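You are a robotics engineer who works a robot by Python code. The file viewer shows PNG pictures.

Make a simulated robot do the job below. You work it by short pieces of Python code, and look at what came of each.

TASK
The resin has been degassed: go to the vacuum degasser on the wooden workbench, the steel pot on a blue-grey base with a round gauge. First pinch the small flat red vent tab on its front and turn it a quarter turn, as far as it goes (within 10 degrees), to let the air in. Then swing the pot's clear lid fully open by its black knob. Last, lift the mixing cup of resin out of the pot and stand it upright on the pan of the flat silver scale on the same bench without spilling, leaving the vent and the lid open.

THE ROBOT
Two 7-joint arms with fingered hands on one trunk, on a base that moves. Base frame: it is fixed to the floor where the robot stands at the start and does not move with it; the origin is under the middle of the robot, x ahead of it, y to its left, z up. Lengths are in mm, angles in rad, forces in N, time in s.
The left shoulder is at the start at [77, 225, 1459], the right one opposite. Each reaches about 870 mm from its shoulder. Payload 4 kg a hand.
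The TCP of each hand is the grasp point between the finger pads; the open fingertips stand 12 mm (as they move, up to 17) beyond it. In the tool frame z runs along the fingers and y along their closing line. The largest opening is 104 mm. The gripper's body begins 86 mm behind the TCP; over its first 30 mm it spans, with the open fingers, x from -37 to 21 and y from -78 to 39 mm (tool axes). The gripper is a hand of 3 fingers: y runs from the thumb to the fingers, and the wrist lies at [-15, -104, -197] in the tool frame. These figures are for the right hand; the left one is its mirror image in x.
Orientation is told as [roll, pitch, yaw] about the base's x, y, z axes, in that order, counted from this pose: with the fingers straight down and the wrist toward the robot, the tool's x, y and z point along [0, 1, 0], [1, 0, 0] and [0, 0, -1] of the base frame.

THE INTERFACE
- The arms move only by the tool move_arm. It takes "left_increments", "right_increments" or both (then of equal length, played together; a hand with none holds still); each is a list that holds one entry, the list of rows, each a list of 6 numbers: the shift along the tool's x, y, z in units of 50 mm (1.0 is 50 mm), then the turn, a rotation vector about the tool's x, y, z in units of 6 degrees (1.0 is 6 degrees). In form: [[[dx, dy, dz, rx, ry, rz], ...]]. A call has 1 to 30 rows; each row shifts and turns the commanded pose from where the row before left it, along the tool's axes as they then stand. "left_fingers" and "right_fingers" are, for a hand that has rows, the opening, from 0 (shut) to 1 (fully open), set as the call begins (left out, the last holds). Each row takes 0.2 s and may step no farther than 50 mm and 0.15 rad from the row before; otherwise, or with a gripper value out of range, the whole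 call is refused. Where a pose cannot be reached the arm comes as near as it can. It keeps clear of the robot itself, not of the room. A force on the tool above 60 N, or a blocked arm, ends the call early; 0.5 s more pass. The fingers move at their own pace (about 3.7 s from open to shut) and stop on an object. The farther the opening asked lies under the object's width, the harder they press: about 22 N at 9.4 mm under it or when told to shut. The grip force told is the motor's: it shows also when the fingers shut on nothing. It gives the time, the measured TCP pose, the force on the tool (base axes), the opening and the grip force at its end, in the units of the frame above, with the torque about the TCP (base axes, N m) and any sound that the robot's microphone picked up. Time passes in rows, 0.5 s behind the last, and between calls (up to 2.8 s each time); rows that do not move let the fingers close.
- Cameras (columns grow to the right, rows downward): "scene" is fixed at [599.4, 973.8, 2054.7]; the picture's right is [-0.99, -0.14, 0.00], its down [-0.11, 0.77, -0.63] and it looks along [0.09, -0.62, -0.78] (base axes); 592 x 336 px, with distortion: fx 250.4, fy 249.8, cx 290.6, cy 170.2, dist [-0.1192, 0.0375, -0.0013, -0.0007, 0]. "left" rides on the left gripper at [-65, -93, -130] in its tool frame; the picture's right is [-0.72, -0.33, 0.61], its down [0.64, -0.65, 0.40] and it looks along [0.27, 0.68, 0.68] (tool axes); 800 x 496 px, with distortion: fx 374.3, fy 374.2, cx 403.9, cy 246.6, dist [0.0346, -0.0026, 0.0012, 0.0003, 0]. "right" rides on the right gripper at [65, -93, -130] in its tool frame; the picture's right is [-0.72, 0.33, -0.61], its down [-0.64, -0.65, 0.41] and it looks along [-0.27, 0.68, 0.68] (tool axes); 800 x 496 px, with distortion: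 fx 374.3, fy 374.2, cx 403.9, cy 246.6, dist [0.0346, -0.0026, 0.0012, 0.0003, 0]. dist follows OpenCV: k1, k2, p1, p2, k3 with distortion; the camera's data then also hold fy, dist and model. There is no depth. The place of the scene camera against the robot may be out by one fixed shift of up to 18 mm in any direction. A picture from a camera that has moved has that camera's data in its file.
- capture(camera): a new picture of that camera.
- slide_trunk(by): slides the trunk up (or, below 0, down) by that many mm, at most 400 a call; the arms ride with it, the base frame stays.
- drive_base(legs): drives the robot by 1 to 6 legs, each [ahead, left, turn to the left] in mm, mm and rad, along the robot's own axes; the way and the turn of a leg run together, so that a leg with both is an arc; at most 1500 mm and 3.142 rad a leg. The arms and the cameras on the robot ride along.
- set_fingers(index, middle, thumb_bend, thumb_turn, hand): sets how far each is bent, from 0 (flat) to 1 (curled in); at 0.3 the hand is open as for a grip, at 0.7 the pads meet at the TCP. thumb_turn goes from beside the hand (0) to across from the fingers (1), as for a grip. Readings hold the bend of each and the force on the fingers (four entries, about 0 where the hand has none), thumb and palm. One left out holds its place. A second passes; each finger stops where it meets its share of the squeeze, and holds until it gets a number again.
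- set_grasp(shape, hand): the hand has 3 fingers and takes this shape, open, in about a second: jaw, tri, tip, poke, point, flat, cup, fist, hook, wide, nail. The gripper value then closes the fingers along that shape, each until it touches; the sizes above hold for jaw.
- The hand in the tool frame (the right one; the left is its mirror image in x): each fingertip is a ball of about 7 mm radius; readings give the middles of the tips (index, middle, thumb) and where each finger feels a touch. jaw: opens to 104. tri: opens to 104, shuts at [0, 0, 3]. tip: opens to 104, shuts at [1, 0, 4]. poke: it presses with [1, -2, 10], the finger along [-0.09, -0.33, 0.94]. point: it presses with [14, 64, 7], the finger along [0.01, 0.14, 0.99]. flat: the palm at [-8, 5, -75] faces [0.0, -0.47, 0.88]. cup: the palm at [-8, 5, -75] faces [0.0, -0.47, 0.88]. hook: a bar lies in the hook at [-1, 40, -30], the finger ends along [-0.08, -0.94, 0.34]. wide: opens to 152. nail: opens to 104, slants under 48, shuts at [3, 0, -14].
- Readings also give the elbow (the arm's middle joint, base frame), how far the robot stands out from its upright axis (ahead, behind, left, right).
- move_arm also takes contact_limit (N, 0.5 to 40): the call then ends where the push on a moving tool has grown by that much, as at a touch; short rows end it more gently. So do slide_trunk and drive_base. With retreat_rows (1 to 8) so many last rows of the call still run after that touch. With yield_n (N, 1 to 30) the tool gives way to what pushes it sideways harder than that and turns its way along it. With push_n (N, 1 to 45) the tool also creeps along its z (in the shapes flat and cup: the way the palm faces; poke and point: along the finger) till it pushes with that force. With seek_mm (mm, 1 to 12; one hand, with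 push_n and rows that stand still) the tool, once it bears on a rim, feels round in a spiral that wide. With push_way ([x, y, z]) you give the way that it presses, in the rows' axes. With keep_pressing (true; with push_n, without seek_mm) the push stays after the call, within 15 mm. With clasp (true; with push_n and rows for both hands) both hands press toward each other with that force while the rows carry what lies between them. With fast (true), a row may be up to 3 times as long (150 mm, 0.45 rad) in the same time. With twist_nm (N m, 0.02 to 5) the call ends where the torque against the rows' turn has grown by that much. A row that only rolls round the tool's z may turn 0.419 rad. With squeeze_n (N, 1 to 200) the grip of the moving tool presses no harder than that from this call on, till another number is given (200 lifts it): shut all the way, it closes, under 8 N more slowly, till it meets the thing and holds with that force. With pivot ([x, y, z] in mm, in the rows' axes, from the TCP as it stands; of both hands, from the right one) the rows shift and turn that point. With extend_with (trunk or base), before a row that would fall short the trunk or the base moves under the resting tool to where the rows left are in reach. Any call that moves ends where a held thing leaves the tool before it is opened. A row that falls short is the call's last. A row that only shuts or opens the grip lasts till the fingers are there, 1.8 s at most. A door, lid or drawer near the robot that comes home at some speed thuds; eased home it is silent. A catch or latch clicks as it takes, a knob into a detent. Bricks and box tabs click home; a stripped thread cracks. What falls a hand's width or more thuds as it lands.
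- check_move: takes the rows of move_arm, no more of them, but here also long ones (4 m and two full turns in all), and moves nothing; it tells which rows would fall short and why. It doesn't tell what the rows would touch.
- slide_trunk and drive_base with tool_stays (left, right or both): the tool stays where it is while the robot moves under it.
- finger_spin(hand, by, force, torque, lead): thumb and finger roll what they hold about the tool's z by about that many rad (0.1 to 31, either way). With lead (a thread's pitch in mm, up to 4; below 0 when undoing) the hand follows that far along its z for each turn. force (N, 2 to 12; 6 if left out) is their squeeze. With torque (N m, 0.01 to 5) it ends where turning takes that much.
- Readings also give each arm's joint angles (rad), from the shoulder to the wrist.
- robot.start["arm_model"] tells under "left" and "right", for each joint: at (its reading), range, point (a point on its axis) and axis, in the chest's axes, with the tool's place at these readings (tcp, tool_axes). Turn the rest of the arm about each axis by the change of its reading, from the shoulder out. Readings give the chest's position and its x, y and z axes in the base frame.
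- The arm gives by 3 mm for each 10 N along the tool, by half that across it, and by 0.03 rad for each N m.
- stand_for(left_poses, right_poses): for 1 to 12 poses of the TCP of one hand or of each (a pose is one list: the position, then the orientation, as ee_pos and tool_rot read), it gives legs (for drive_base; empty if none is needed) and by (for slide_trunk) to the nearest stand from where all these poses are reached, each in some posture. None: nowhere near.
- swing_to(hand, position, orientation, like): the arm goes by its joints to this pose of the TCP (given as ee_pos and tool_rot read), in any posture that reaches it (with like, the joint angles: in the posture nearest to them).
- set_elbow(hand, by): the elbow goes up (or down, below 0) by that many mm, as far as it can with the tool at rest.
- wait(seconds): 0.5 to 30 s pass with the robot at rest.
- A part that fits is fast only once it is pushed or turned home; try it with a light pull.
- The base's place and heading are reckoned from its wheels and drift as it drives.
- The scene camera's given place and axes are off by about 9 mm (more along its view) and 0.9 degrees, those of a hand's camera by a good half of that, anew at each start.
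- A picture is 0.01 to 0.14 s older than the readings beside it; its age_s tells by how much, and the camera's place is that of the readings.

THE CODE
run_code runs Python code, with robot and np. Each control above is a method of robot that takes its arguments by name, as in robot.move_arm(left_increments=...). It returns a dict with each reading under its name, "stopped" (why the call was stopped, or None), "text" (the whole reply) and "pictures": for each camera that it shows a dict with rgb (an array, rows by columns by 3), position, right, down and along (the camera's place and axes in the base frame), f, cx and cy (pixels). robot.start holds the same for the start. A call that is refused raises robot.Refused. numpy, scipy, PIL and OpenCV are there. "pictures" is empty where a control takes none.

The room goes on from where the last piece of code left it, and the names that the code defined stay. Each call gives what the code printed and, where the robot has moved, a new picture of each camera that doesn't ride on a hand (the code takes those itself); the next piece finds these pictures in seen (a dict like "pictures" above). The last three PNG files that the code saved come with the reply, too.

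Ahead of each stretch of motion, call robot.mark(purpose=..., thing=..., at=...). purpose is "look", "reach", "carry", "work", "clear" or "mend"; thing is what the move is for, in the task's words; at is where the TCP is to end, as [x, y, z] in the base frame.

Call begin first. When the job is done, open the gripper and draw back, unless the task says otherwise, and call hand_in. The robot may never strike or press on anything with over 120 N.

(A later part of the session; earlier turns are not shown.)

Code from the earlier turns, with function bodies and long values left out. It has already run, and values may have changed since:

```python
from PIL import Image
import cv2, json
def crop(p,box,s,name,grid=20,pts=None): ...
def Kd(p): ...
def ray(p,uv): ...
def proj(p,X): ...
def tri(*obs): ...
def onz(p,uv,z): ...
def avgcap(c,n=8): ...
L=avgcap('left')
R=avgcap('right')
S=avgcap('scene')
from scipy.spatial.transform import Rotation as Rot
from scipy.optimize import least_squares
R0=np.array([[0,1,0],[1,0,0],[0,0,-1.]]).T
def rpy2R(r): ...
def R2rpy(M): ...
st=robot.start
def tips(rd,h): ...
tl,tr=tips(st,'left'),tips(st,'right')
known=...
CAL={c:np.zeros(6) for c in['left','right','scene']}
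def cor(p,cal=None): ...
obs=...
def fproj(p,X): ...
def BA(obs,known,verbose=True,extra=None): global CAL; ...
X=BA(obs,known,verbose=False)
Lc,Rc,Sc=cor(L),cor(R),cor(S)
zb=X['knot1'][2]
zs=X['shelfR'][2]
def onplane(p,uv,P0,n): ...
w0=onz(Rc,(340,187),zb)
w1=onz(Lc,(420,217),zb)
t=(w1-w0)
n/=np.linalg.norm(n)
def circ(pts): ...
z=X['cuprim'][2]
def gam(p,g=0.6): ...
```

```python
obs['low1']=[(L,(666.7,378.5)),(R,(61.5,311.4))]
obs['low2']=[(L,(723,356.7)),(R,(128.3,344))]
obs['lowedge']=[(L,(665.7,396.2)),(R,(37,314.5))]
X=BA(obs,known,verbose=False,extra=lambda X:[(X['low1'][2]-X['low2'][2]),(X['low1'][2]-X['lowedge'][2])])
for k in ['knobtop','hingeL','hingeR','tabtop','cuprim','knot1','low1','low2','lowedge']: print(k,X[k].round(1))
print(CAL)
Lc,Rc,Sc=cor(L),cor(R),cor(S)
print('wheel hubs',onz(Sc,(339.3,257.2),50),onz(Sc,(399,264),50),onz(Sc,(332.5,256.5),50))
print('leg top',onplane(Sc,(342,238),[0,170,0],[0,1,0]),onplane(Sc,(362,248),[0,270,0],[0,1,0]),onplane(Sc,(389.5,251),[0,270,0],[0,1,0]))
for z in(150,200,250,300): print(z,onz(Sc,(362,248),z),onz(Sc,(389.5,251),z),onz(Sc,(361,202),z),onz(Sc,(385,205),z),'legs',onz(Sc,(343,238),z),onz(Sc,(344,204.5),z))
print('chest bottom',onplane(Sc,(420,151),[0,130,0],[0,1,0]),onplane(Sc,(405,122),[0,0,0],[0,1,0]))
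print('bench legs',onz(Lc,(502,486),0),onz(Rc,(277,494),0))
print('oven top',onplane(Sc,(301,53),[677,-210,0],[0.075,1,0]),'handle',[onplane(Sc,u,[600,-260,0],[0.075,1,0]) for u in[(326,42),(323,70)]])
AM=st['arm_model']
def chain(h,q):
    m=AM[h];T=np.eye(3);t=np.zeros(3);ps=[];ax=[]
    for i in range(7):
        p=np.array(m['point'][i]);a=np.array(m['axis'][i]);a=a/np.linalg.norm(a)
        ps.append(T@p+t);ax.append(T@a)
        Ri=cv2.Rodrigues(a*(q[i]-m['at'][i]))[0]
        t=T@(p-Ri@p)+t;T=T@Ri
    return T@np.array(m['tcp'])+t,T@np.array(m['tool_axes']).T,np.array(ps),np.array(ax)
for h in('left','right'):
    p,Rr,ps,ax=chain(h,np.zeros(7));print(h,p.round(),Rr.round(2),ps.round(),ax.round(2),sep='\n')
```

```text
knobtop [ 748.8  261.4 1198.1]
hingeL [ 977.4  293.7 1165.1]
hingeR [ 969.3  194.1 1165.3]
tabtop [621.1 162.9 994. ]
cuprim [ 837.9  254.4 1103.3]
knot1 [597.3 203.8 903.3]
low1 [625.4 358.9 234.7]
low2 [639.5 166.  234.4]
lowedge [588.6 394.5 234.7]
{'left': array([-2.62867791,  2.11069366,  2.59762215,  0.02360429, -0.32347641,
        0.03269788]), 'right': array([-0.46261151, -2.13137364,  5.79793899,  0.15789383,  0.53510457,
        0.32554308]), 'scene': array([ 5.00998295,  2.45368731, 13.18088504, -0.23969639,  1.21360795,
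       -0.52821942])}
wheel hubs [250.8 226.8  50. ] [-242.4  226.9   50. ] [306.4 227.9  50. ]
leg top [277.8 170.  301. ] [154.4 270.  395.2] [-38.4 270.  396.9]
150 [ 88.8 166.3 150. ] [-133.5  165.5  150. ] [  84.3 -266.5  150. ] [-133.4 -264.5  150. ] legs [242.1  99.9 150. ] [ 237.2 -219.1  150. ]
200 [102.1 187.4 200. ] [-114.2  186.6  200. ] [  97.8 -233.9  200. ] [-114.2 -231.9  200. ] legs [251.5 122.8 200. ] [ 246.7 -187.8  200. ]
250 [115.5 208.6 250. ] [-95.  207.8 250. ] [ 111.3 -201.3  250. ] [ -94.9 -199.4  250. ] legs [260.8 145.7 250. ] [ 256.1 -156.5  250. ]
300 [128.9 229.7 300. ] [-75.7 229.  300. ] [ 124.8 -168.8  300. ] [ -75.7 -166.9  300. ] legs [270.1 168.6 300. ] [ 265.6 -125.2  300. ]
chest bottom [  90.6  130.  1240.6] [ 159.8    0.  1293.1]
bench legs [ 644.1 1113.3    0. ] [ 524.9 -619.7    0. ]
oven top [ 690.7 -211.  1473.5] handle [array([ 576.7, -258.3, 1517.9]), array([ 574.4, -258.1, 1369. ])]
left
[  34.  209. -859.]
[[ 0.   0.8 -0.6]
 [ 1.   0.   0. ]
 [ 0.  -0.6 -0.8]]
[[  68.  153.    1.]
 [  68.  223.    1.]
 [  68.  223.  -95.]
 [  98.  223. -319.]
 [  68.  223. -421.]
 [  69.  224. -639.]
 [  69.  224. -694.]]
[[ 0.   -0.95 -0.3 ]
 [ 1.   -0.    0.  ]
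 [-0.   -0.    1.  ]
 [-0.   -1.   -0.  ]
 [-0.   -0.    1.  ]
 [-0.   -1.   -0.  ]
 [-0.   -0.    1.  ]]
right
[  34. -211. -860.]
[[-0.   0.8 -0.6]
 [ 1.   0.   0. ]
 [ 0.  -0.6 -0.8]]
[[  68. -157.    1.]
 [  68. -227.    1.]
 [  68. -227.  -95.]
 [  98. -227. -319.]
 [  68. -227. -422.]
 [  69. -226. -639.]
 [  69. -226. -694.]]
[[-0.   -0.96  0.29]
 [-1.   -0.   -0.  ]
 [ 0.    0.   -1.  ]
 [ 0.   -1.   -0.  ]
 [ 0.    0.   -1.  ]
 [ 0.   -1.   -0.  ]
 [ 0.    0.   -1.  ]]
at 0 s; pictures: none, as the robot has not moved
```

```python
np.set_printoptions(suppress=True,linewidth=170)
yaw=np.radians(-4.4)
U=np.array([np.cos(yaw),np.sin(yaw),0]);V=np.array([-np.sin(yaw),np.cos(yaw),0]);W=np.array([0,0,1.])
def rv(a,deg): return Rot.from_rotvec(np.array(a,float)*np.radians(deg)).as_matrix()
TAB=np.array([619,163,973.]);HINGE=np.array([973.3,244,1165.]);KNOB=np.array([749.3,261.5,1191.]);CUP=np.array([839,254.5,1082.]);SCALE=np.array([745,663,985.])
def tab_pose(t,al=25):
    M=np.array([W,-V,U]).T;M=rv(V,al)@M
    return TAB,rv(U,t)@M
def lid_pose(th,phi=36,tilt=3):
    z=np.cos(np.radians(phi))*V+np.sin(np.radians(phi))*U;x=-W;y=np.cross(z,x)
    M=np.array([x,y,z]).T;M=rv(U,-tilt)@M
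    Q=rv(V,th);return HINGE+Q@(KNOB-HINGE),Q@M
def down_pose(p,yw): return np.array(p,float),rpy2R([0,0,np.radians(yw)])
lo,hi=np.array(AM['right']['range']).T
def fk(q,B,h='right'):
    Rb=rv(W,B[2]);o=np.array([B[0],B[1],B[3]])
    p,M,ps,ax=chain(h,q);return o+Rb@p,Rb@M,o+ps@Rb.T,ax@Rb.T
def ik(pose,B,q0,qref=None,iters=80,k=0.15):
    q=np.array(q0,float)
    for it in range(iters):
        p,M,ps,ax=fk(q,B)
        e=np.r_[(pose[0]-p)/300,cv2.Rodrigues(pose[1]@M.T)[0].ravel()]
        J=np.r_[np.cross(ax,p-ps).T/300,ax.T]
        Ji=J.T@np.linalg.inv(J@J.T+1e-3*np.eye(6));dq=Ji@e
        if qref is not None and it<iters-15: dq+=(np.eye(7)-Ji@J)@(qref-q)*k
        elif np.linalg.norm(e)<1e-3: break
        dq*=min(1,0.4/max(np.abs(dq).max(),1e-9));q=np.clip(q+dq,lo+.02,hi-.02)
    return q,np.linalg.norm(e)
rng=np.random.default_rng(0)
def sols(pose,B,n=40):
    out=[]
    for i in range(n):
        q,e=ik(pose,B,rng.uniform(lo,hi))
        if e<3e-3: out.append(q)
    return out
def marg(q): return np.minimum(q-lo,hi-q).min()
B=(255,-10,80,1420)
keys={'tab0':tab_pose(0),'tab90':tab_pose(90),'lid0':lid_pose(0),'lid55':lid_pose(55),'lid110':lid_pose(110),'cup':down_pose(CUP,60),'cupup':down_pose(CUP+[0,0,165],60),'scale':down_pose(SCALE,70)}
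for k_,ps_ in keys.items():
    ss=sols(ps_,B);print(k_,len(ss),'wrist',(ps_[0]+ps_[1]@[-15,-104,-197]).round())
    for sg in(1,-1):
        s2=sorted([q for q in ss if q[5]*sg>0],key=lambda q:-marg(q))[:3]
        for q in s2: print('   ',q.round(2),round(marg(q),2),'elbow',fk(q,B)[2][3].round())
print('bin',onz(Sc,(362,186),0),onz(Sc,(362,198),0),onz(Sc,(350,187),0))
r=robot.check_move(right_increments=[[[0,0,2,0,0,0]]]);print(r)
```

```text
tab0 8 wrist [ 443.  281. 1043.]
    [-0.32 -0.34 -0.06  1.7   1.7   1.98  0.08] 0.03 elbow [ 372.  -21. 1124.]
    [ 0.84  0.68 -1.85  1.73 -1.74  1.99  1.84] 0.02 elbow [ 679.  227. 1253.]
    [ 1.35  0.29 -2.55  1.71 -1.18  1.33  1.76] 0.02 elbow [ 551.  338. 1340.]
    [ 1.32  0.33 -2.5   1.71  1.91 -1.38 -1.36] 0.07 elbow [ 565.  333. 1335.]
    [ 0.84  0.68 -1.85  1.73  1.4  -1.99 -1.31] 0.02 elbow [ 679.  227. 1253.]
tab90 17 wrist [ 429.  108. 1077.]
    [-0.8   0.09 -0.45  2.11  2.01  1.17  1.56] 0.35 elbow [ 443. -197. 1179.]
    [-0.47  0.58 -0.82  2.12  2.3   1.68  1.9 ] 0.32 elbow [ 615. -139. 1166.]
    [-0.91 -0.19 -0.31  2.1   1.91  0.89  1.43] 0.21 elbow [ 356. -181. 1198.]
    [-0.85 -0.03 -0.39  2.1  -1.18 -1.06 -1.64] 0.3 elbow [ 406. -194. 1185.]
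    [-0.28  0.73 -1.03  2.13 -0.68 -1.85 -1.07] 0.16 elbow [ 666.  -87. 1172.]
    [-0.27  0.73 -1.03  2.13 -0.68 -1.85 -1.07] 0.16 elbow [ 667.  -87. 1172.]
lid0 23 wrist [ 701.   45. 1218.]
    [-0.93  0.51  0.41  2.34 -0.9   0.27  0.06] 0.17 elbow [ 578. -250. 1251.]
    [-0.98  0.64  0.36  2.34 -0.3   0.19 -0.49] 0.17 elbow [ 610. -257. 1283.]
    [-0.8   0.25  0.53  2.35 -1.32  0.53  0.39] 0.17 elbow [ 517. -218. 1195.]
    [-0.6  -0.04  0.72  2.36  1.62 -0.89 -2.67] 0.15 elbow [ 454. -146. 1143.]
    [-0.5   1.98 -0.83  2.36 -1.44 -1.34  1.16] 0.15 elbow [ 794.  -23. 1518.]
    [ 0.08  1.97 -1.42  2.38 -1.49 -1.31  1.16] 0.13 elbow [ 794.  -30. 1516.]
lid55 13 wrist [ 853.   33. 1405.]
    [-0.09  0.5   1.28  2.13 -1.54  1.36  1.99] 0.39 elbow [ 663.  -33. 1154.]
    [ 0.33  0.42  1.48  2.13 -1.76  1.8   1.95] 0.21 elbow [ 659.  100. 1158.]
    [ 0.52  0.41  1.57  2.13 -1.87  1.99  1.9 ] 0.02 elbow [ 659.  156. 1180.]
    [-0.7   0.76  1.08  2.11  2.06 -0.72 -1.35] 0.4 elbow [ 679. -197. 1264.]
    [-0.11  0.51  1.27  2.13  1.62 -1.34 -1.16] 0.39 elbow [ 664.  -40. 1156.]
    [ 0.35  0.42  1.49  2.13  1.37 -1.82 -1.19] 0.19 elbow [ 659.  106. 1160.]
lid110 23 wrist [1093.   15. 1388.]
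    [-0.33  1.25  0.84  0.88 -0.6   1.16  2.1 ] 0.82 elbow [ 788.  -78. 1345.]
    [-0.39  1.29  0.79  0.87 -0.48  1.14  2.06] 0.76 elbow [ 789.  -85. 1356.]
    [-0.13  1.15  1.04  0.89 -0.99  1.28  2.23] 0.73 elbow [ 787.  -49. 1314.]
    [-0.1   1.14  1.07  0.89  2.09 -1.3  -0.9 ] 0.7 elbow [ 787.  -42. 1310.]
    [ 0.1   1.93 -1.26  0.89 -1.88 -1.4  -1.7 ] 0.61 elbow [ 797.  -25. 1507.]
    [ 0.96  1.93 -2.08  0.89 -1.94 -1.4  -1.7 ] 0.48 elbow [ 797.  -22. 1508.]
cup 31 wrist [ 800.  157. 1279.]
    [-0.91  1.45  0.36  2.06 -2.35  0.63 -2.22] 0.24 elbow [ 778. -131. 1422.]
    [-0.93  1.47  0.36  2.06 -2.36  0.62 -2.19] 0.22 elbow [ 780. -127. 1429.]
    [1.53 0.32 2.38 2.1  2.5  1.4  1.1 ] 0.19 elbow [ 579.  346. 1416.]
    [-0.48  0.73  0.53  2.09  0.76 -1.21  0.23] 0.43 elbow [ 685. -136. 1214.]
    [-0.38  0.57  0.6   2.09  0.7  -1.33  0.08] 0.42 elbow [ 654. -110. 1173.]
    [-0.34  0.51  0.64  2.09  0.67 -1.38  0.03] 0.42 elbow [ 642.  -97. 1160.]
cupup 20 wrist [ 800.  157. 1444.]
    [-0.39  0.98  0.83  2.2  -2.09  1.57 -2.79] 0.21 elbow [ 746. -108. 1270.]
    [ 1.17  2.4  -1.57  2.24 -1.73  0.58 -2.48] 0.17 elbow [ 728. -131. 1569.]
    [ 0.87  2.41 -1.37  2.24 -1.67  0.44 -2.44] 0.16 elbow [ 719. -111. 1603.]
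    [-0.32  0.92  0.83  2.2   1.01 -1.64  0.31] 0.31 elbow [ 741.  -94. 1252.]
    [-0.22  0.83  0.84  2.2   0.94 -1.75  0.24] 0.26 elbow [ 731.  -67. 1224.]
    [ 1.11  2.4  -1.53  2.24  1.42 -0.55  0.67] 0.17 elbow [ 727. -128. 1576.]
scale 22 wrist [ 724.  560. 1182.]
    [1.26 0.11 2.1  0.65 2.04 0.58 2.39] 0.46 elbow [ 541.  332. 1318.]
    [ 1.18  0.71 -1.8   0.66 -1.55  0.4  -2.56] 0.44 elbow [ 670.  288. 1345.]
    [ 1.11  0.72 -1.6   0.66 -1.71  0.46 -2.57] 0.43 elbow [ 675.  280. 1334.]
    [ 1.    0.71 -1.23  0.66  1.16 -0.57  0.51] 0.62 elbow [ 676.  269. 1310.]
    [ 1.22  0.7  -1.94  0.66  1.73 -0.35  0.57] 0.62 elbow [ 666.  293. 1353.]
    [ 0.86  0.6  -0.68  0.65  0.79 -0.71  0.35] 0.61 elbow [ 662.  258. 1274.]
bin [  26.6 -557.3    0. ] [  32.2 -411.9    0. ] [ 149.4 -527.1    0. ]
{'stopped': None, 'text': 'every row is in reach\nright fingertips at the last pose, as now bent (base frame): [[431.0, -2.0, 1503.0], [432.0, -19.0, 1502.0], [314.0, -8.0, 1504.0]]', 'every row is in reach': '', 'right fingertips at the last pose, as now bent (base frame)': [[431.0, -2.0, 1503.0], [432.0, -19.0, 1502.0], [314.0, -8.0, 1504.0]], 'pictures': {}}
at 0 s; pictures: scene
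```

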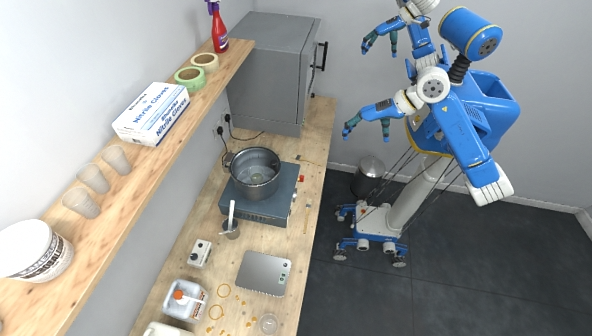

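```python
from scipy.spatial.transform import Slerp
from scipy.interpolate import CubicSpline
LAST=dict(st)
def cur(h): return np.array(LAST[h+'_ee_pos'],float),rpy2R(LAST[h+'_tool_rot'])
def torows(p0,poses):
    rows=[];p,M=p0
    for p2,M2 in poses:
        rows.append([float(v) for v in np.r_[M.T@(p2-p)/50,np.degrees(Rot.from_matrix(M.T@M2).as_rotvec())/6]]);p,M=p2,M2
    return rows
def path(wps,step=35,ang=0.11,ease=True,nmin=3):
    ps=np.array([w[0] for w in wps],float);Rs=Rot.from_matrix([w[1] for w in wps])
    d=[max(np.linalg.norm(ps[i+1]-ps[i])/step,(Rs[i].inv()*Rs[i+1]).magnitude()/ang,1e-3) for i in range(len(wps)-1)]
    s=np.r_[0,np.cumsum(d)];n=max(nmin,int(np.ceil(s[-1]))+(2 if ease else 0))
    w=np.ones(n)
    if ease:
        w[0]=w[-1]=1/3
        if n>4: w[1]=w[-2]=2/3
    t=np.clip(np.cumsum(w)/w.sum()*s[-1],0,s[-1])
    cs=CubicSpline(s,ps,bc_type='natural');sl=Slerp(s,Rs)
    return [(cs(a),sl(a).as_matrix()) for a in t]
def show(r,h):
    global LAST
    LAST.update({k:v for k,v in r.items() if k!='pictures'})
    print('stopped:',r['stopped'],'t',r.get('time'))
    for l in r['text'].split('\n'):
        if l.startswith(h+'_') or not(l.startswith('left_') or l.startswith('right_') or l.startswith('time')): print(' ',l)
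def back(pose,d): return pose[0]-pose[1][:,2]*d,pose[1]
t0=tab_pose(0)
pa=path([cur('left'),(t0[0]+np.array([-150,35,125]),t0[1]),back(t0,60)])
print(len(pa));print(np.array([p for p,_ in pa]).round())
full=pa+[t0]+[tab_pose(a) for a in(20,40,60,80,100)]
print(robot.check_move(left_increments=[torows(cur('left'),full)])['text'])
def ikh(pose,B,q0,h,iters=60):
    q=np.array(q0,float)
    for it in range(iters):
        p,M,ps,ax=fk(q,B,h)
        e=np.r_[(pose[0]-p)/300,cv2.Rodrigues(pose[1]@M.T)[0].ravel()]
        if np.linalg.norm(e)<1e-3: break
        J=np.r_[np.cross(ax,p-ps).T/300,ax.T]
        dq=J.T@np.linalg.solve(J@J.T+1e-3*np.eye(6),e)
        dq*=min(1,0.4/max(np.abs(dq).max(),1e-9));q=np.clip(q+dq,lo+.02,hi-.02)
    return q,np.linalg.norm(e)
q=np.array(st['left_joint angles']);B0=(2,1,0,1458)
for ps_ in full:
    q,e=ikh(ps_,B0,q,'left');f=fk(q,B0,'left');print(q.round(2),round(e,3),f[2][3].round(),f[2][5].round())
```

```text
24
[[ 438.  414. 1541.]
 [ 433.  404. 1524.]
 [ 426.  390. 1498.]
 [ 420.  376. 1473.]
 [ 414.  362. 1447.]
 [ 408.  348. 1421.]
 [ 403.  334. 1396.]
 [ 400.  320. 1370.]
 [ 397.  307. 1344.]
 [ 396.  294. 1319.]
 [ 396.  281. 1294.]
 [ 398.  269. 1268.]
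 [ 402.  257. 1243.]
 [ 408.  246. 1218.]
 [ 416.  235. 1193.]
 [ 426.  225. 1168.]
 [ 438.  215. 1144.]
 [ 454.  205. 1119.]
 [ 472.  197. 1095.]
 [ 492.  189. 1070.]
 [ 515.  181. 1046.]
 [ 540.  174. 1022.]
 [ 556.  170. 1006.]
 [ 565.  167.  998.]]
left hand would fall short: row 7, 8, 9, 10, 11, 12, 13, 14, 15, 16, 17, 18, 19, 20, 21, 22, 23, 24, 25, 26, 27, 28, 29, 30 (row 7: joint 4 at its end (1 is at the shoulder); short by 5.0 mm and 0.017 rad; another posture of the arm reaches the last pose; with extend_with the robot looks for a place from which the rows are in reach)
left fingertips at the last pose, as now bent (base frame): [[620.0, 179.0, 919.0], [627.0, 164.0, 915.0], [619.0, 153.0, 1033.0]]
[ 0.31  1.7   0.49  1.87  1.69 -1.66  0.41] 0.0 [ 113.  536. 1527.] [ 331.  429. 1737.]
[ 0.27  1.61  0.55  1.97  1.62 -1.68  0.39] 0.0 [ 118.  540. 1498.] [ 320.  419. 1717.]
[ 0.22  1.49  0.62  2.1   1.55 -1.68  0.36] 0.0 [ 120.  542. 1461.] [ 305.  405. 1685.]
[ 0.16  1.39  0.67  2.23  1.49 -1.67  0.3 ] 0.0 [ 117.  540. 1427.] [ 290.  392. 1654.]
[ 0.1   1.29  0.7   2.34  1.43 -1.64  0.24] 0.0 [ 111.  536. 1394.] [ 276.  380. 1622.]
[ 0.04  1.2   0.71  2.45  1.37 -1.59  0.16] 0.0 [ 101.  529. 1363.] [ 263.  370. 1590.]
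[-0.07  1.13  0.71  2.49  1.31 -1.5   0.07] 0.058 [  78.  523. 1342.] [ 259.  371. 1559.]
[-0.25  1.13  0.72  2.49  1.25 -1.31 -0.01] 0.173 [  37.  521. 1342.] [ 260.  382. 1526.]
[-0.48  1.17  0.72  2.49  1.16 -1.06 -0.07] 0.278 [  -8.  523. 1367.] [ 258.  391. 1490.]
[-0.72  1.26  0.71  2.49  1.01 -0.79 -0.06] 0.355 [ -37.  525. 1412.] [ 253.  393. 1455.]
[-0.88  1.36  0.65  2.49  0.75 -0.58  0.04] 0.38 [ -39.  529. 1449.] [ 249.  388. 1420.]
[-0.87  1.43  0.48  2.49  0.45 -0.48  0.15] 0.352 [ -24.  533. 1458.] [ 247.  377. 1385.]
[-0.73  1.44  0.23  2.49  0.21 -0.43  0.19] 0.282 [  -8.  536. 1443.] [ 246.  361. 1352.]
[-0.57  1.4  -0.02  2.49  0.08 -0.38  0.12] 0.174 [   6.  536. 1416.] [ 244.  342. 1324.]
[-0.44  1.35 -0.21  2.49 -0.01 -0.33  0.03] 0.031 [  18.  533. 1390.] [ 243.  322. 1303.]
[-0.34  1.31 -0.36  2.43 -0.08 -0.26 -0.05] 0.0 [  30.  529. 1368.] [ 253.  317. 1276.]
[-0.24  1.26 -0.48  2.33 -0.13 -0.18 -0.13] 0.0 [  45.  524. 1349.] [ 268.  316. 1247.]
[-0.13  1.22 -0.59  2.22 -0.18 -0.1  -0.2 ] 0.0 [  64.  518. 1332.] [ 286.  315. 1219.]
[-0.03  1.16 -0.69  2.1  -0.22 -0.03 -0.25] 0.0 [  85.  510. 1315.] [ 308.  314. 1192.]
[ 0.04  1.09 -0.75  1.99 -0.23 -0.01 -0.26] 0.0 [ 103.  497. 1294.] [ 329.  306. 1168.]
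[ 0.12  1.01 -0.8   1.87 -0.24  0.02 -0.27] 0.0 [ 123.  482. 1275.] [ 351.  299. 1143.]
[ 0.18  0.93 -0.84  1.73 -0.25  0.07 -0.28] 0.0 [ 142.  464. 1258.] [ 376.  292. 1119.]
[ 0.22  0.87 -0.85  1.63 -0.25  0.1  -0.29] 0.0 [ 156.  450. 1247.] [ 393.  287. 1103.]
[ 0.24  0.84 -0.86  1.58 -0.26  0.12 -0.29] 0.0 [ 162.  442. 1242.] [ 401.  285. 1095.]
[ 0.38  0.71 -0.89  1.3  -0.25  0.23 -0.29] 0.001 [ 207.  406. 1230.] [ 455.  280. 1070.]
[ 0.56  0.81 -1.2   1.45 -0.3  -0.16 -0.27] 0.0 [ 247.  420. 1271.] [ 452.  241. 1100.]
[ 0.84  0.8  -1.58  1.51 -0.16 -0.53 -0.35] 0.0 [ 305.  400. 1315.] [ 448.  194. 1114.]
[ 1.    0.67 -1.78  1.49  0.02 -0.83 -0.54] 0.0 [ 343.  357. 1330.] [ 445.  145. 1112.]
[ 1.06  0.51 -1.9   1.39  0.16 -1.09 -0.73] 0.001 [ 361.  307. 1325.] [ 441.   99. 1093.]
[ 1.06  0.34 -2.    1.2   0.24 -1.29 -0.92] 0.001 [ 362.  255. 1305.] [ 438.   63. 1059.]
at 0 s; pictures: scene
```

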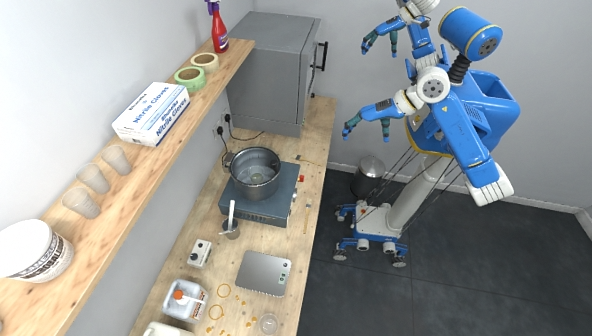

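```python
def mid(a,b,f,p=None):
    M=Slerp([0,1],Rot.from_matrix([a[1],b[1]]))(f).as_matrix();return (np.array(p,float) if p is not None else a[0]*(1-f)+b[0]*f),M
v1=(np.array([535,180,1060.]),t0[1])
pa=path([cur('left'),mid(cur('left'),v1,.5,(530,290,1310)),v1],step=42,ang=.13)
full=pa+[back(t0,40),t0]+[tab_pose(a) for a in(20,40,60,80,100)]
print(len(pa),robot.check_move(left_increments=[torows(cur('left'),full)])['text'])
q=np.array(st['left_joint angles'])
for ps_ in full:
    q,e=ikh(ps_,B0,q,'left');f=fk(q,B0,'left');print(q.round(2),round(e,3),f[2][3].round(),f[2][5].round(),ps_[0].round())
def campose(h,pose):
    s=-1 if h=='left' else 1;p,M=pose;q=dict(L if h=='left' else R)
    q['position']=p+M@[65*s,-93,-130];q['right']=M@[-.72,.33*s,-.61*s];q['down']=M@[-.64*s,-.65,.405];q['along']=M@[-.27*s,.68,.68];return q
for ps_ in(v1,back(t0,40),t0): print(fproj(campose('left',ps_),TAB))
```

```text
17 every row is in reach
left fingertips at the last pose, as now bent (base frame): [[619.0, 180.0, 918.0], [625.0, 165.0, 915.0], [618.0, 153.0, 1033.0]]
[ 0.31  1.73  0.45  1.86  1.7  -1.62  0.4 ] 0.0 [ 111.  534. 1533.] [ 338.  427. 1735.] [ 445.  413. 1539.]
[ 0.29  1.67  0.45  1.94  1.64 -1.57  0.37] 0.0 [ 115.  538. 1515.] [ 340.  415. 1710.] [ 455.  401. 1518.]
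[ 0.25  1.6   0.43  2.04  1.54 -1.48  0.33] 0.0 [ 119.  540. 1491.] [ 345.  399. 1671.] [ 470.  383. 1487.]
[ 0.22  1.54  0.38  2.13  1.45 -1.38  0.28] 0.0 [ 121.  541. 1469.] [ 349.  383. 1633.] [ 483.  366. 1455.]
[ 0.19  1.49  0.32  2.21  1.34 -1.27  0.22] 0.0 [ 122.  541. 1449.] [ 353.  369. 1593.] [ 496.  348. 1423.]
[ 0.16  1.44  0.23  2.26  1.22 -1.16  0.16] 0.0 [ 123.  540. 1430.] [ 357.  357. 1553.] [ 508.  331. 1391.]
[ 0.14  1.38  0.13  2.3   1.09 -1.06  0.09] 0.0 [ 123.  537. 1410.] [ 360.  346. 1513.] [ 518.  314. 1359.]
[ 0.12  1.33  0.03  2.32  0.97 -0.95  0.01] 0.0 [ 122.  533. 1389.] [ 362.  337. 1473.] [ 527.  298. 1326.]
[ 0.1   1.27 -0.07  2.32  0.85 -0.84 -0.09] 0.0 [ 120.  528. 1368.] [ 364.  329. 1433.] [ 533.  282. 1294.]
[ 0.08  1.22 -0.17  2.3   0.74 -0.73 -0.2 ] 0.0 [ 116.  522. 1348.] [ 365.  322. 1392.] [ 537.  267. 1261.]
[ 0.06  1.18 -0.27  2.26  0.65 -0.61 -0.31] 0.0 [ 113.  515. 1332.] [ 365.  317. 1352.] [ 539.  252. 1228.]
[ 0.06  1.14 -0.37  2.21  0.58 -0.49 -0.43] 0.0 [ 112.  510. 1318.] [ 365.  312. 1312.] [ 540.  237. 1194.]
[ 0.07  1.11 -0.48  2.14  0.52 -0.36 -0.54] 0.0 [ 114.  504. 1309.] [ 366.  308. 1272.] [ 540.  222. 1161.]
[ 0.1   1.09 -0.6   2.06  0.48 -0.23 -0.65] 0.0 [ 120.  499. 1301.] [ 367.  304. 1233.] [ 539.  208. 1127.]
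[ 0.15  1.07 -0.72  1.97  0.43 -0.11 -0.74] 0.0 [ 130.  493. 1294.] [ 369.  301. 1195.] [ 537.  194. 1094.]
[ 0.18  1.05 -0.81  1.9   0.39 -0.03 -0.79] 0.0 [ 139.  488. 1289.] [ 370.  299. 1169.] [ 536.  185. 1071.]
[ 0.2   1.03 -0.85  1.86  0.37  0.01 -0.82] 0.0 [ 144.  485. 1286.] [ 371.  297. 1157.] [ 535.  180. 1060.]
[ 0.36  0.85 -1.    1.5   0.36  0.16 -0.83] 0.001 [ 193.  440. 1253.] [ 419.  283. 1087.] [583. 166. 990.]
[ 0.48  0.77 -1.08  1.3   0.37  0.24 -0.78] 0.0 [ 228.  416. 1252.] [ 455.  280. 1070.] [619. 163. 973.]
[ 0.47  0.76 -1.03  1.44  0.27 -0.15 -0.96] 0.0 [ 227.  414. 1250.] [ 452.  241. 1100.] [619. 163. 973.]
[ 0.48  0.7  -1.03  1.51  0.12 -0.52 -1.08] 0.0 [ 234.  397. 1240.] [ 449.  194. 1114.] [619. 163. 973.]
[ 0.53  0.61 -1.11  1.49 -0.03 -0.83 -1.18] 0.001 [ 251.  371. 1233.] [ 445.  145. 1112.] [619. 163. 973.]
[ 0.59  0.5  -1.21  1.39 -0.16 -1.09 -1.28] 0.001 [ 269.  335. 1227.] [ 441.   99. 1093.] [619. 163. 973.]
[ 0.65  0.37 -1.32  1.2  -0.27 -1.29 -1.38] 0.001 [ 282.  292. 1222.] [ 438.   63. 1059.] [619. 163. 973.]
[557.60304827 317.72341105]
[454.03941156 342.2432469 ]
[407.91624192 321.51346458]
at 0 s; pictures: scene
```

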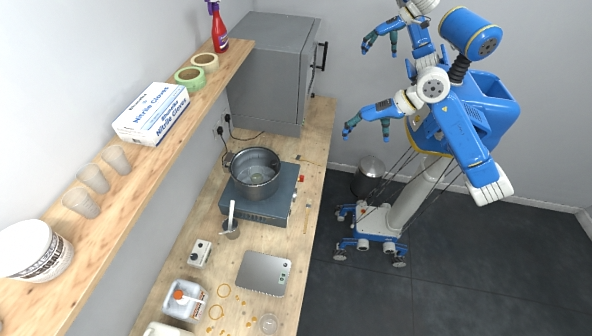

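```python
robot.mark(purpose="reach",thing="red vent tab",at=[float(v) for v in TAB])
r=robot.move_arm(left_increments=[torows(cur('left'),pa)],left_fingers=0.42);show(r,'left')
CMD={'left':pa[-1],'right':cur('right')}
L1=avgcap('left',4);R1=avgcap('right',4);S1=avgcap('scene',4);rd1=dict(LAST)
Image.fromarray(L1['rgb']).resize((1600,992),Image.BICUBIC).save('a.png')
crop(L1,(0,0,800,496),2,'a.png',50)
crop(R1,(0,40,330,400),4,'b.png')
print(R1['position'],R['position'],R1['along'],R['along'])
```

```text
stopped: None t 4.5
  left_ee_pos: [533.5, 181.8, 1061.6]
  left_tool_rot: [1.135, 0.001, -1.646]
  left_contact_force: [0.4, -0.2, 0.0]
  left_torque: [0.01, 0.01, -0.01]
  left_finger_gap: 41.5
  left_gripper_force: 0.0
  left_shape: jaw
  left_bend: [0.53, 0.53, 0.54, 1.0]
  left_finger forces: [0.0, 0.1, 0.1, 0.0, 0.0, 0.0]
  left_fingertips: [[-5.6, 29.2, 4.7], [11.0, 28.2, 3.7], [-0.9, -29.6, 3.1]]
  left_joint angles: [0.188, 1.04, -0.831, 1.885, 0.342, -0.007, -0.794]
  left_elbow: [141.2, 491.0, 1285.5]
  left joints allow a turn about the tool's z of: [3.665, -2.443]
  trunk travel left (down, up): [-873.0, 67.0]
  robot x, y, heading: [2.2, 1.5, -0.006]
  stands out: [552.0, 305.0, 567.0, 395.0]
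  chest position: [2.7, 1.5, 1457.7]
  chest axes: [[1.0, 0.0, -0.0018], [0.0, 1.0, -0.001], [0.0018, 0.001, 1.0]]
[ 281.2   59.  1733.8] [ 281.2   58.5 1734. ] [ 0.6813 -0.2692 -0.6807] [ 0.6821 -0.2684 -0.6802]
at 5 s; pictures: scene, a.png, b.png
```

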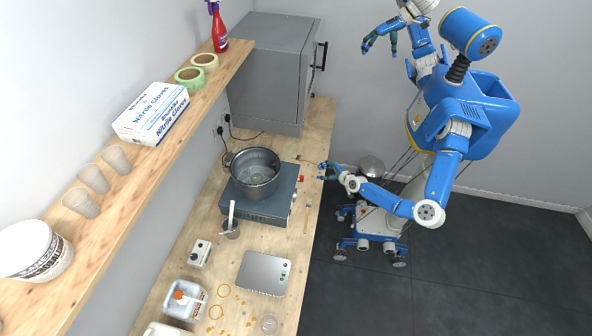

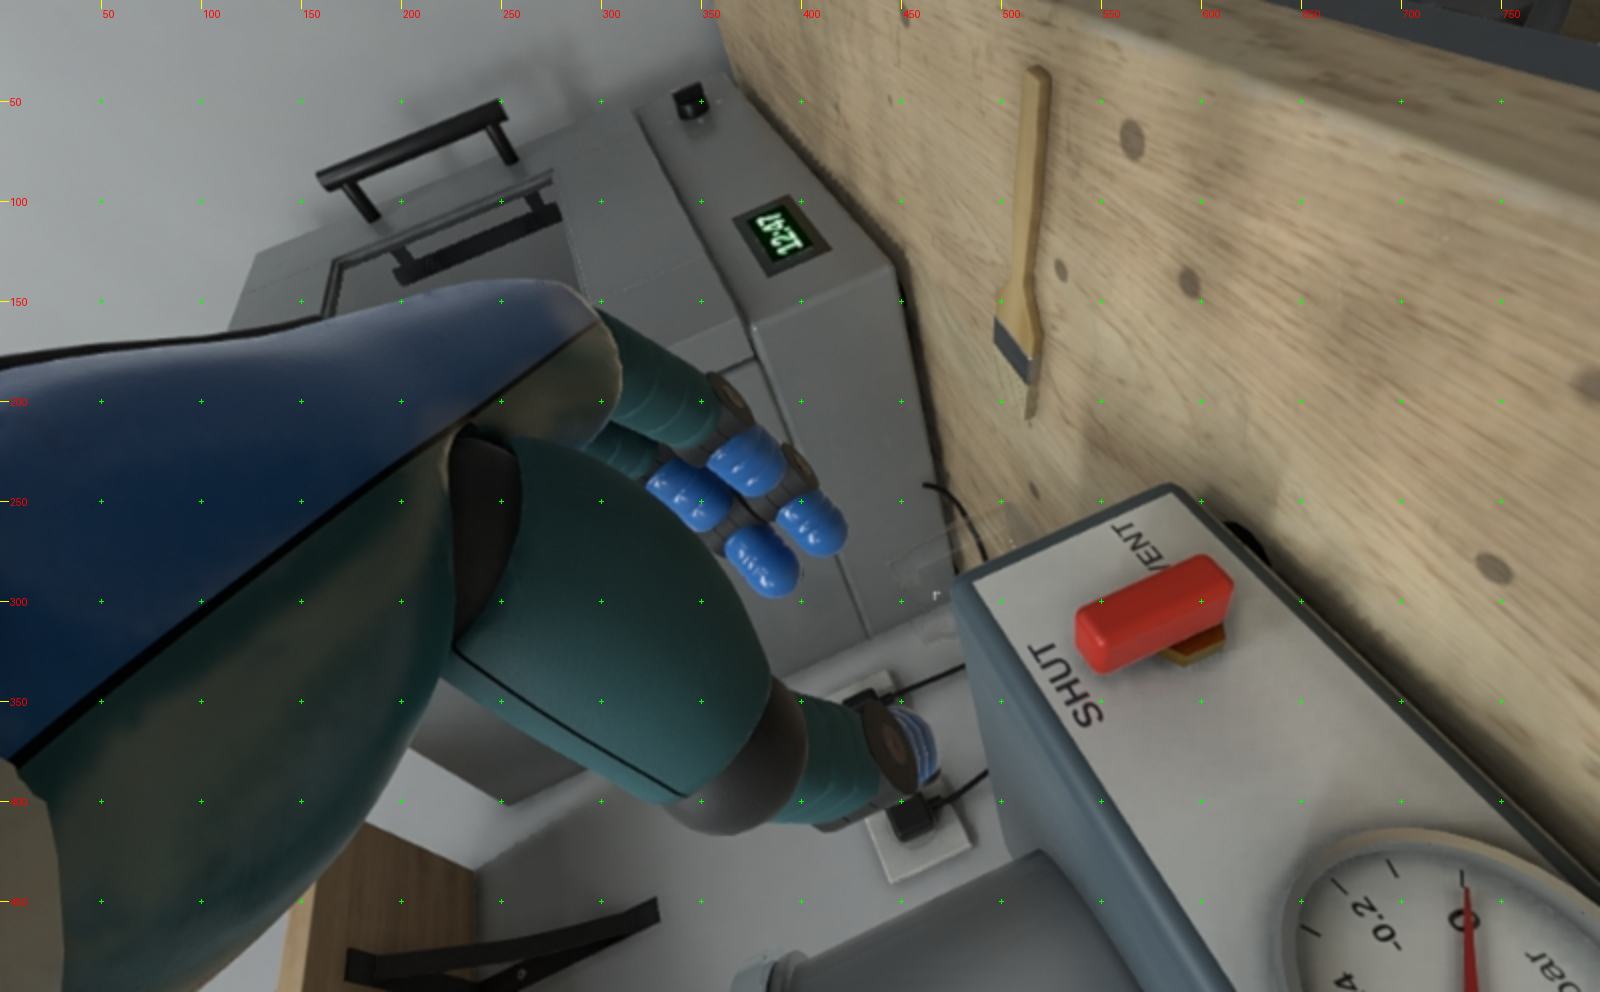

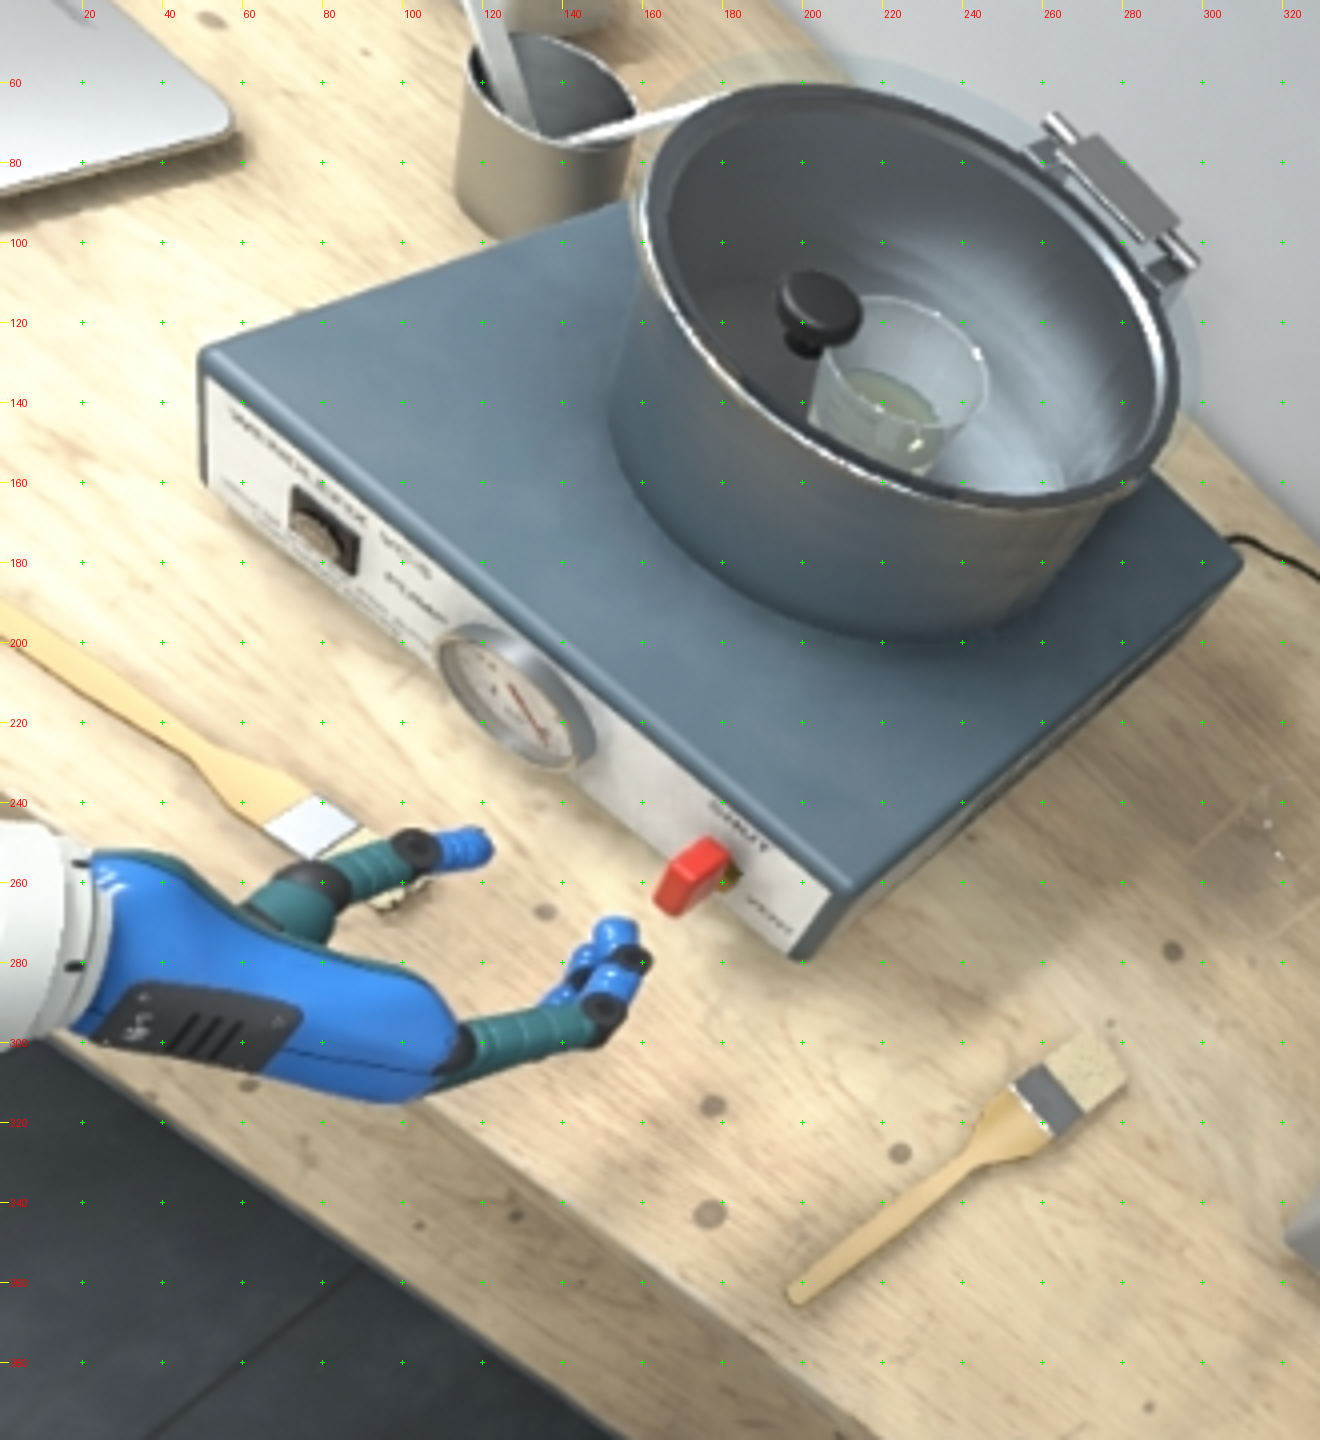

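```python
crop(L1,(480,230,650,380),8,'a.png',10)
crop(L1,(340,220,480,420),6,'b.png',10)
crop(S1,(285,145,365,200),14,'c.png',10)
tl1=tips(rd1,'left')
for p in(L1,R1,S1): print(p['cam'],fproj(cor(p),tl1).round(1))
print(fproj(cor(L1),X['tabfront']),fproj(cor(L1),X['knot1']),fproj(cor(L1),X['knot9']),fproj(cor(L1),X['knot3']))
```

```text
left [[410.4 268.1]
 [386.3 289.1]
 [449.2 378.5]]
right [[146.6 280.5]
 [151.1 274.1]
 [114.2 253.7]]
scene [[319.8 168.8]
 [318.9 166.8]
 [318.1 177.2]]
[568.95219791 307.27405779] [741.81070644 293.1176881 ] [528.53308166 140.08799135] [515.80104045 248.77782105]
at 5 s; pictures: a.png, b.png, c.png
```

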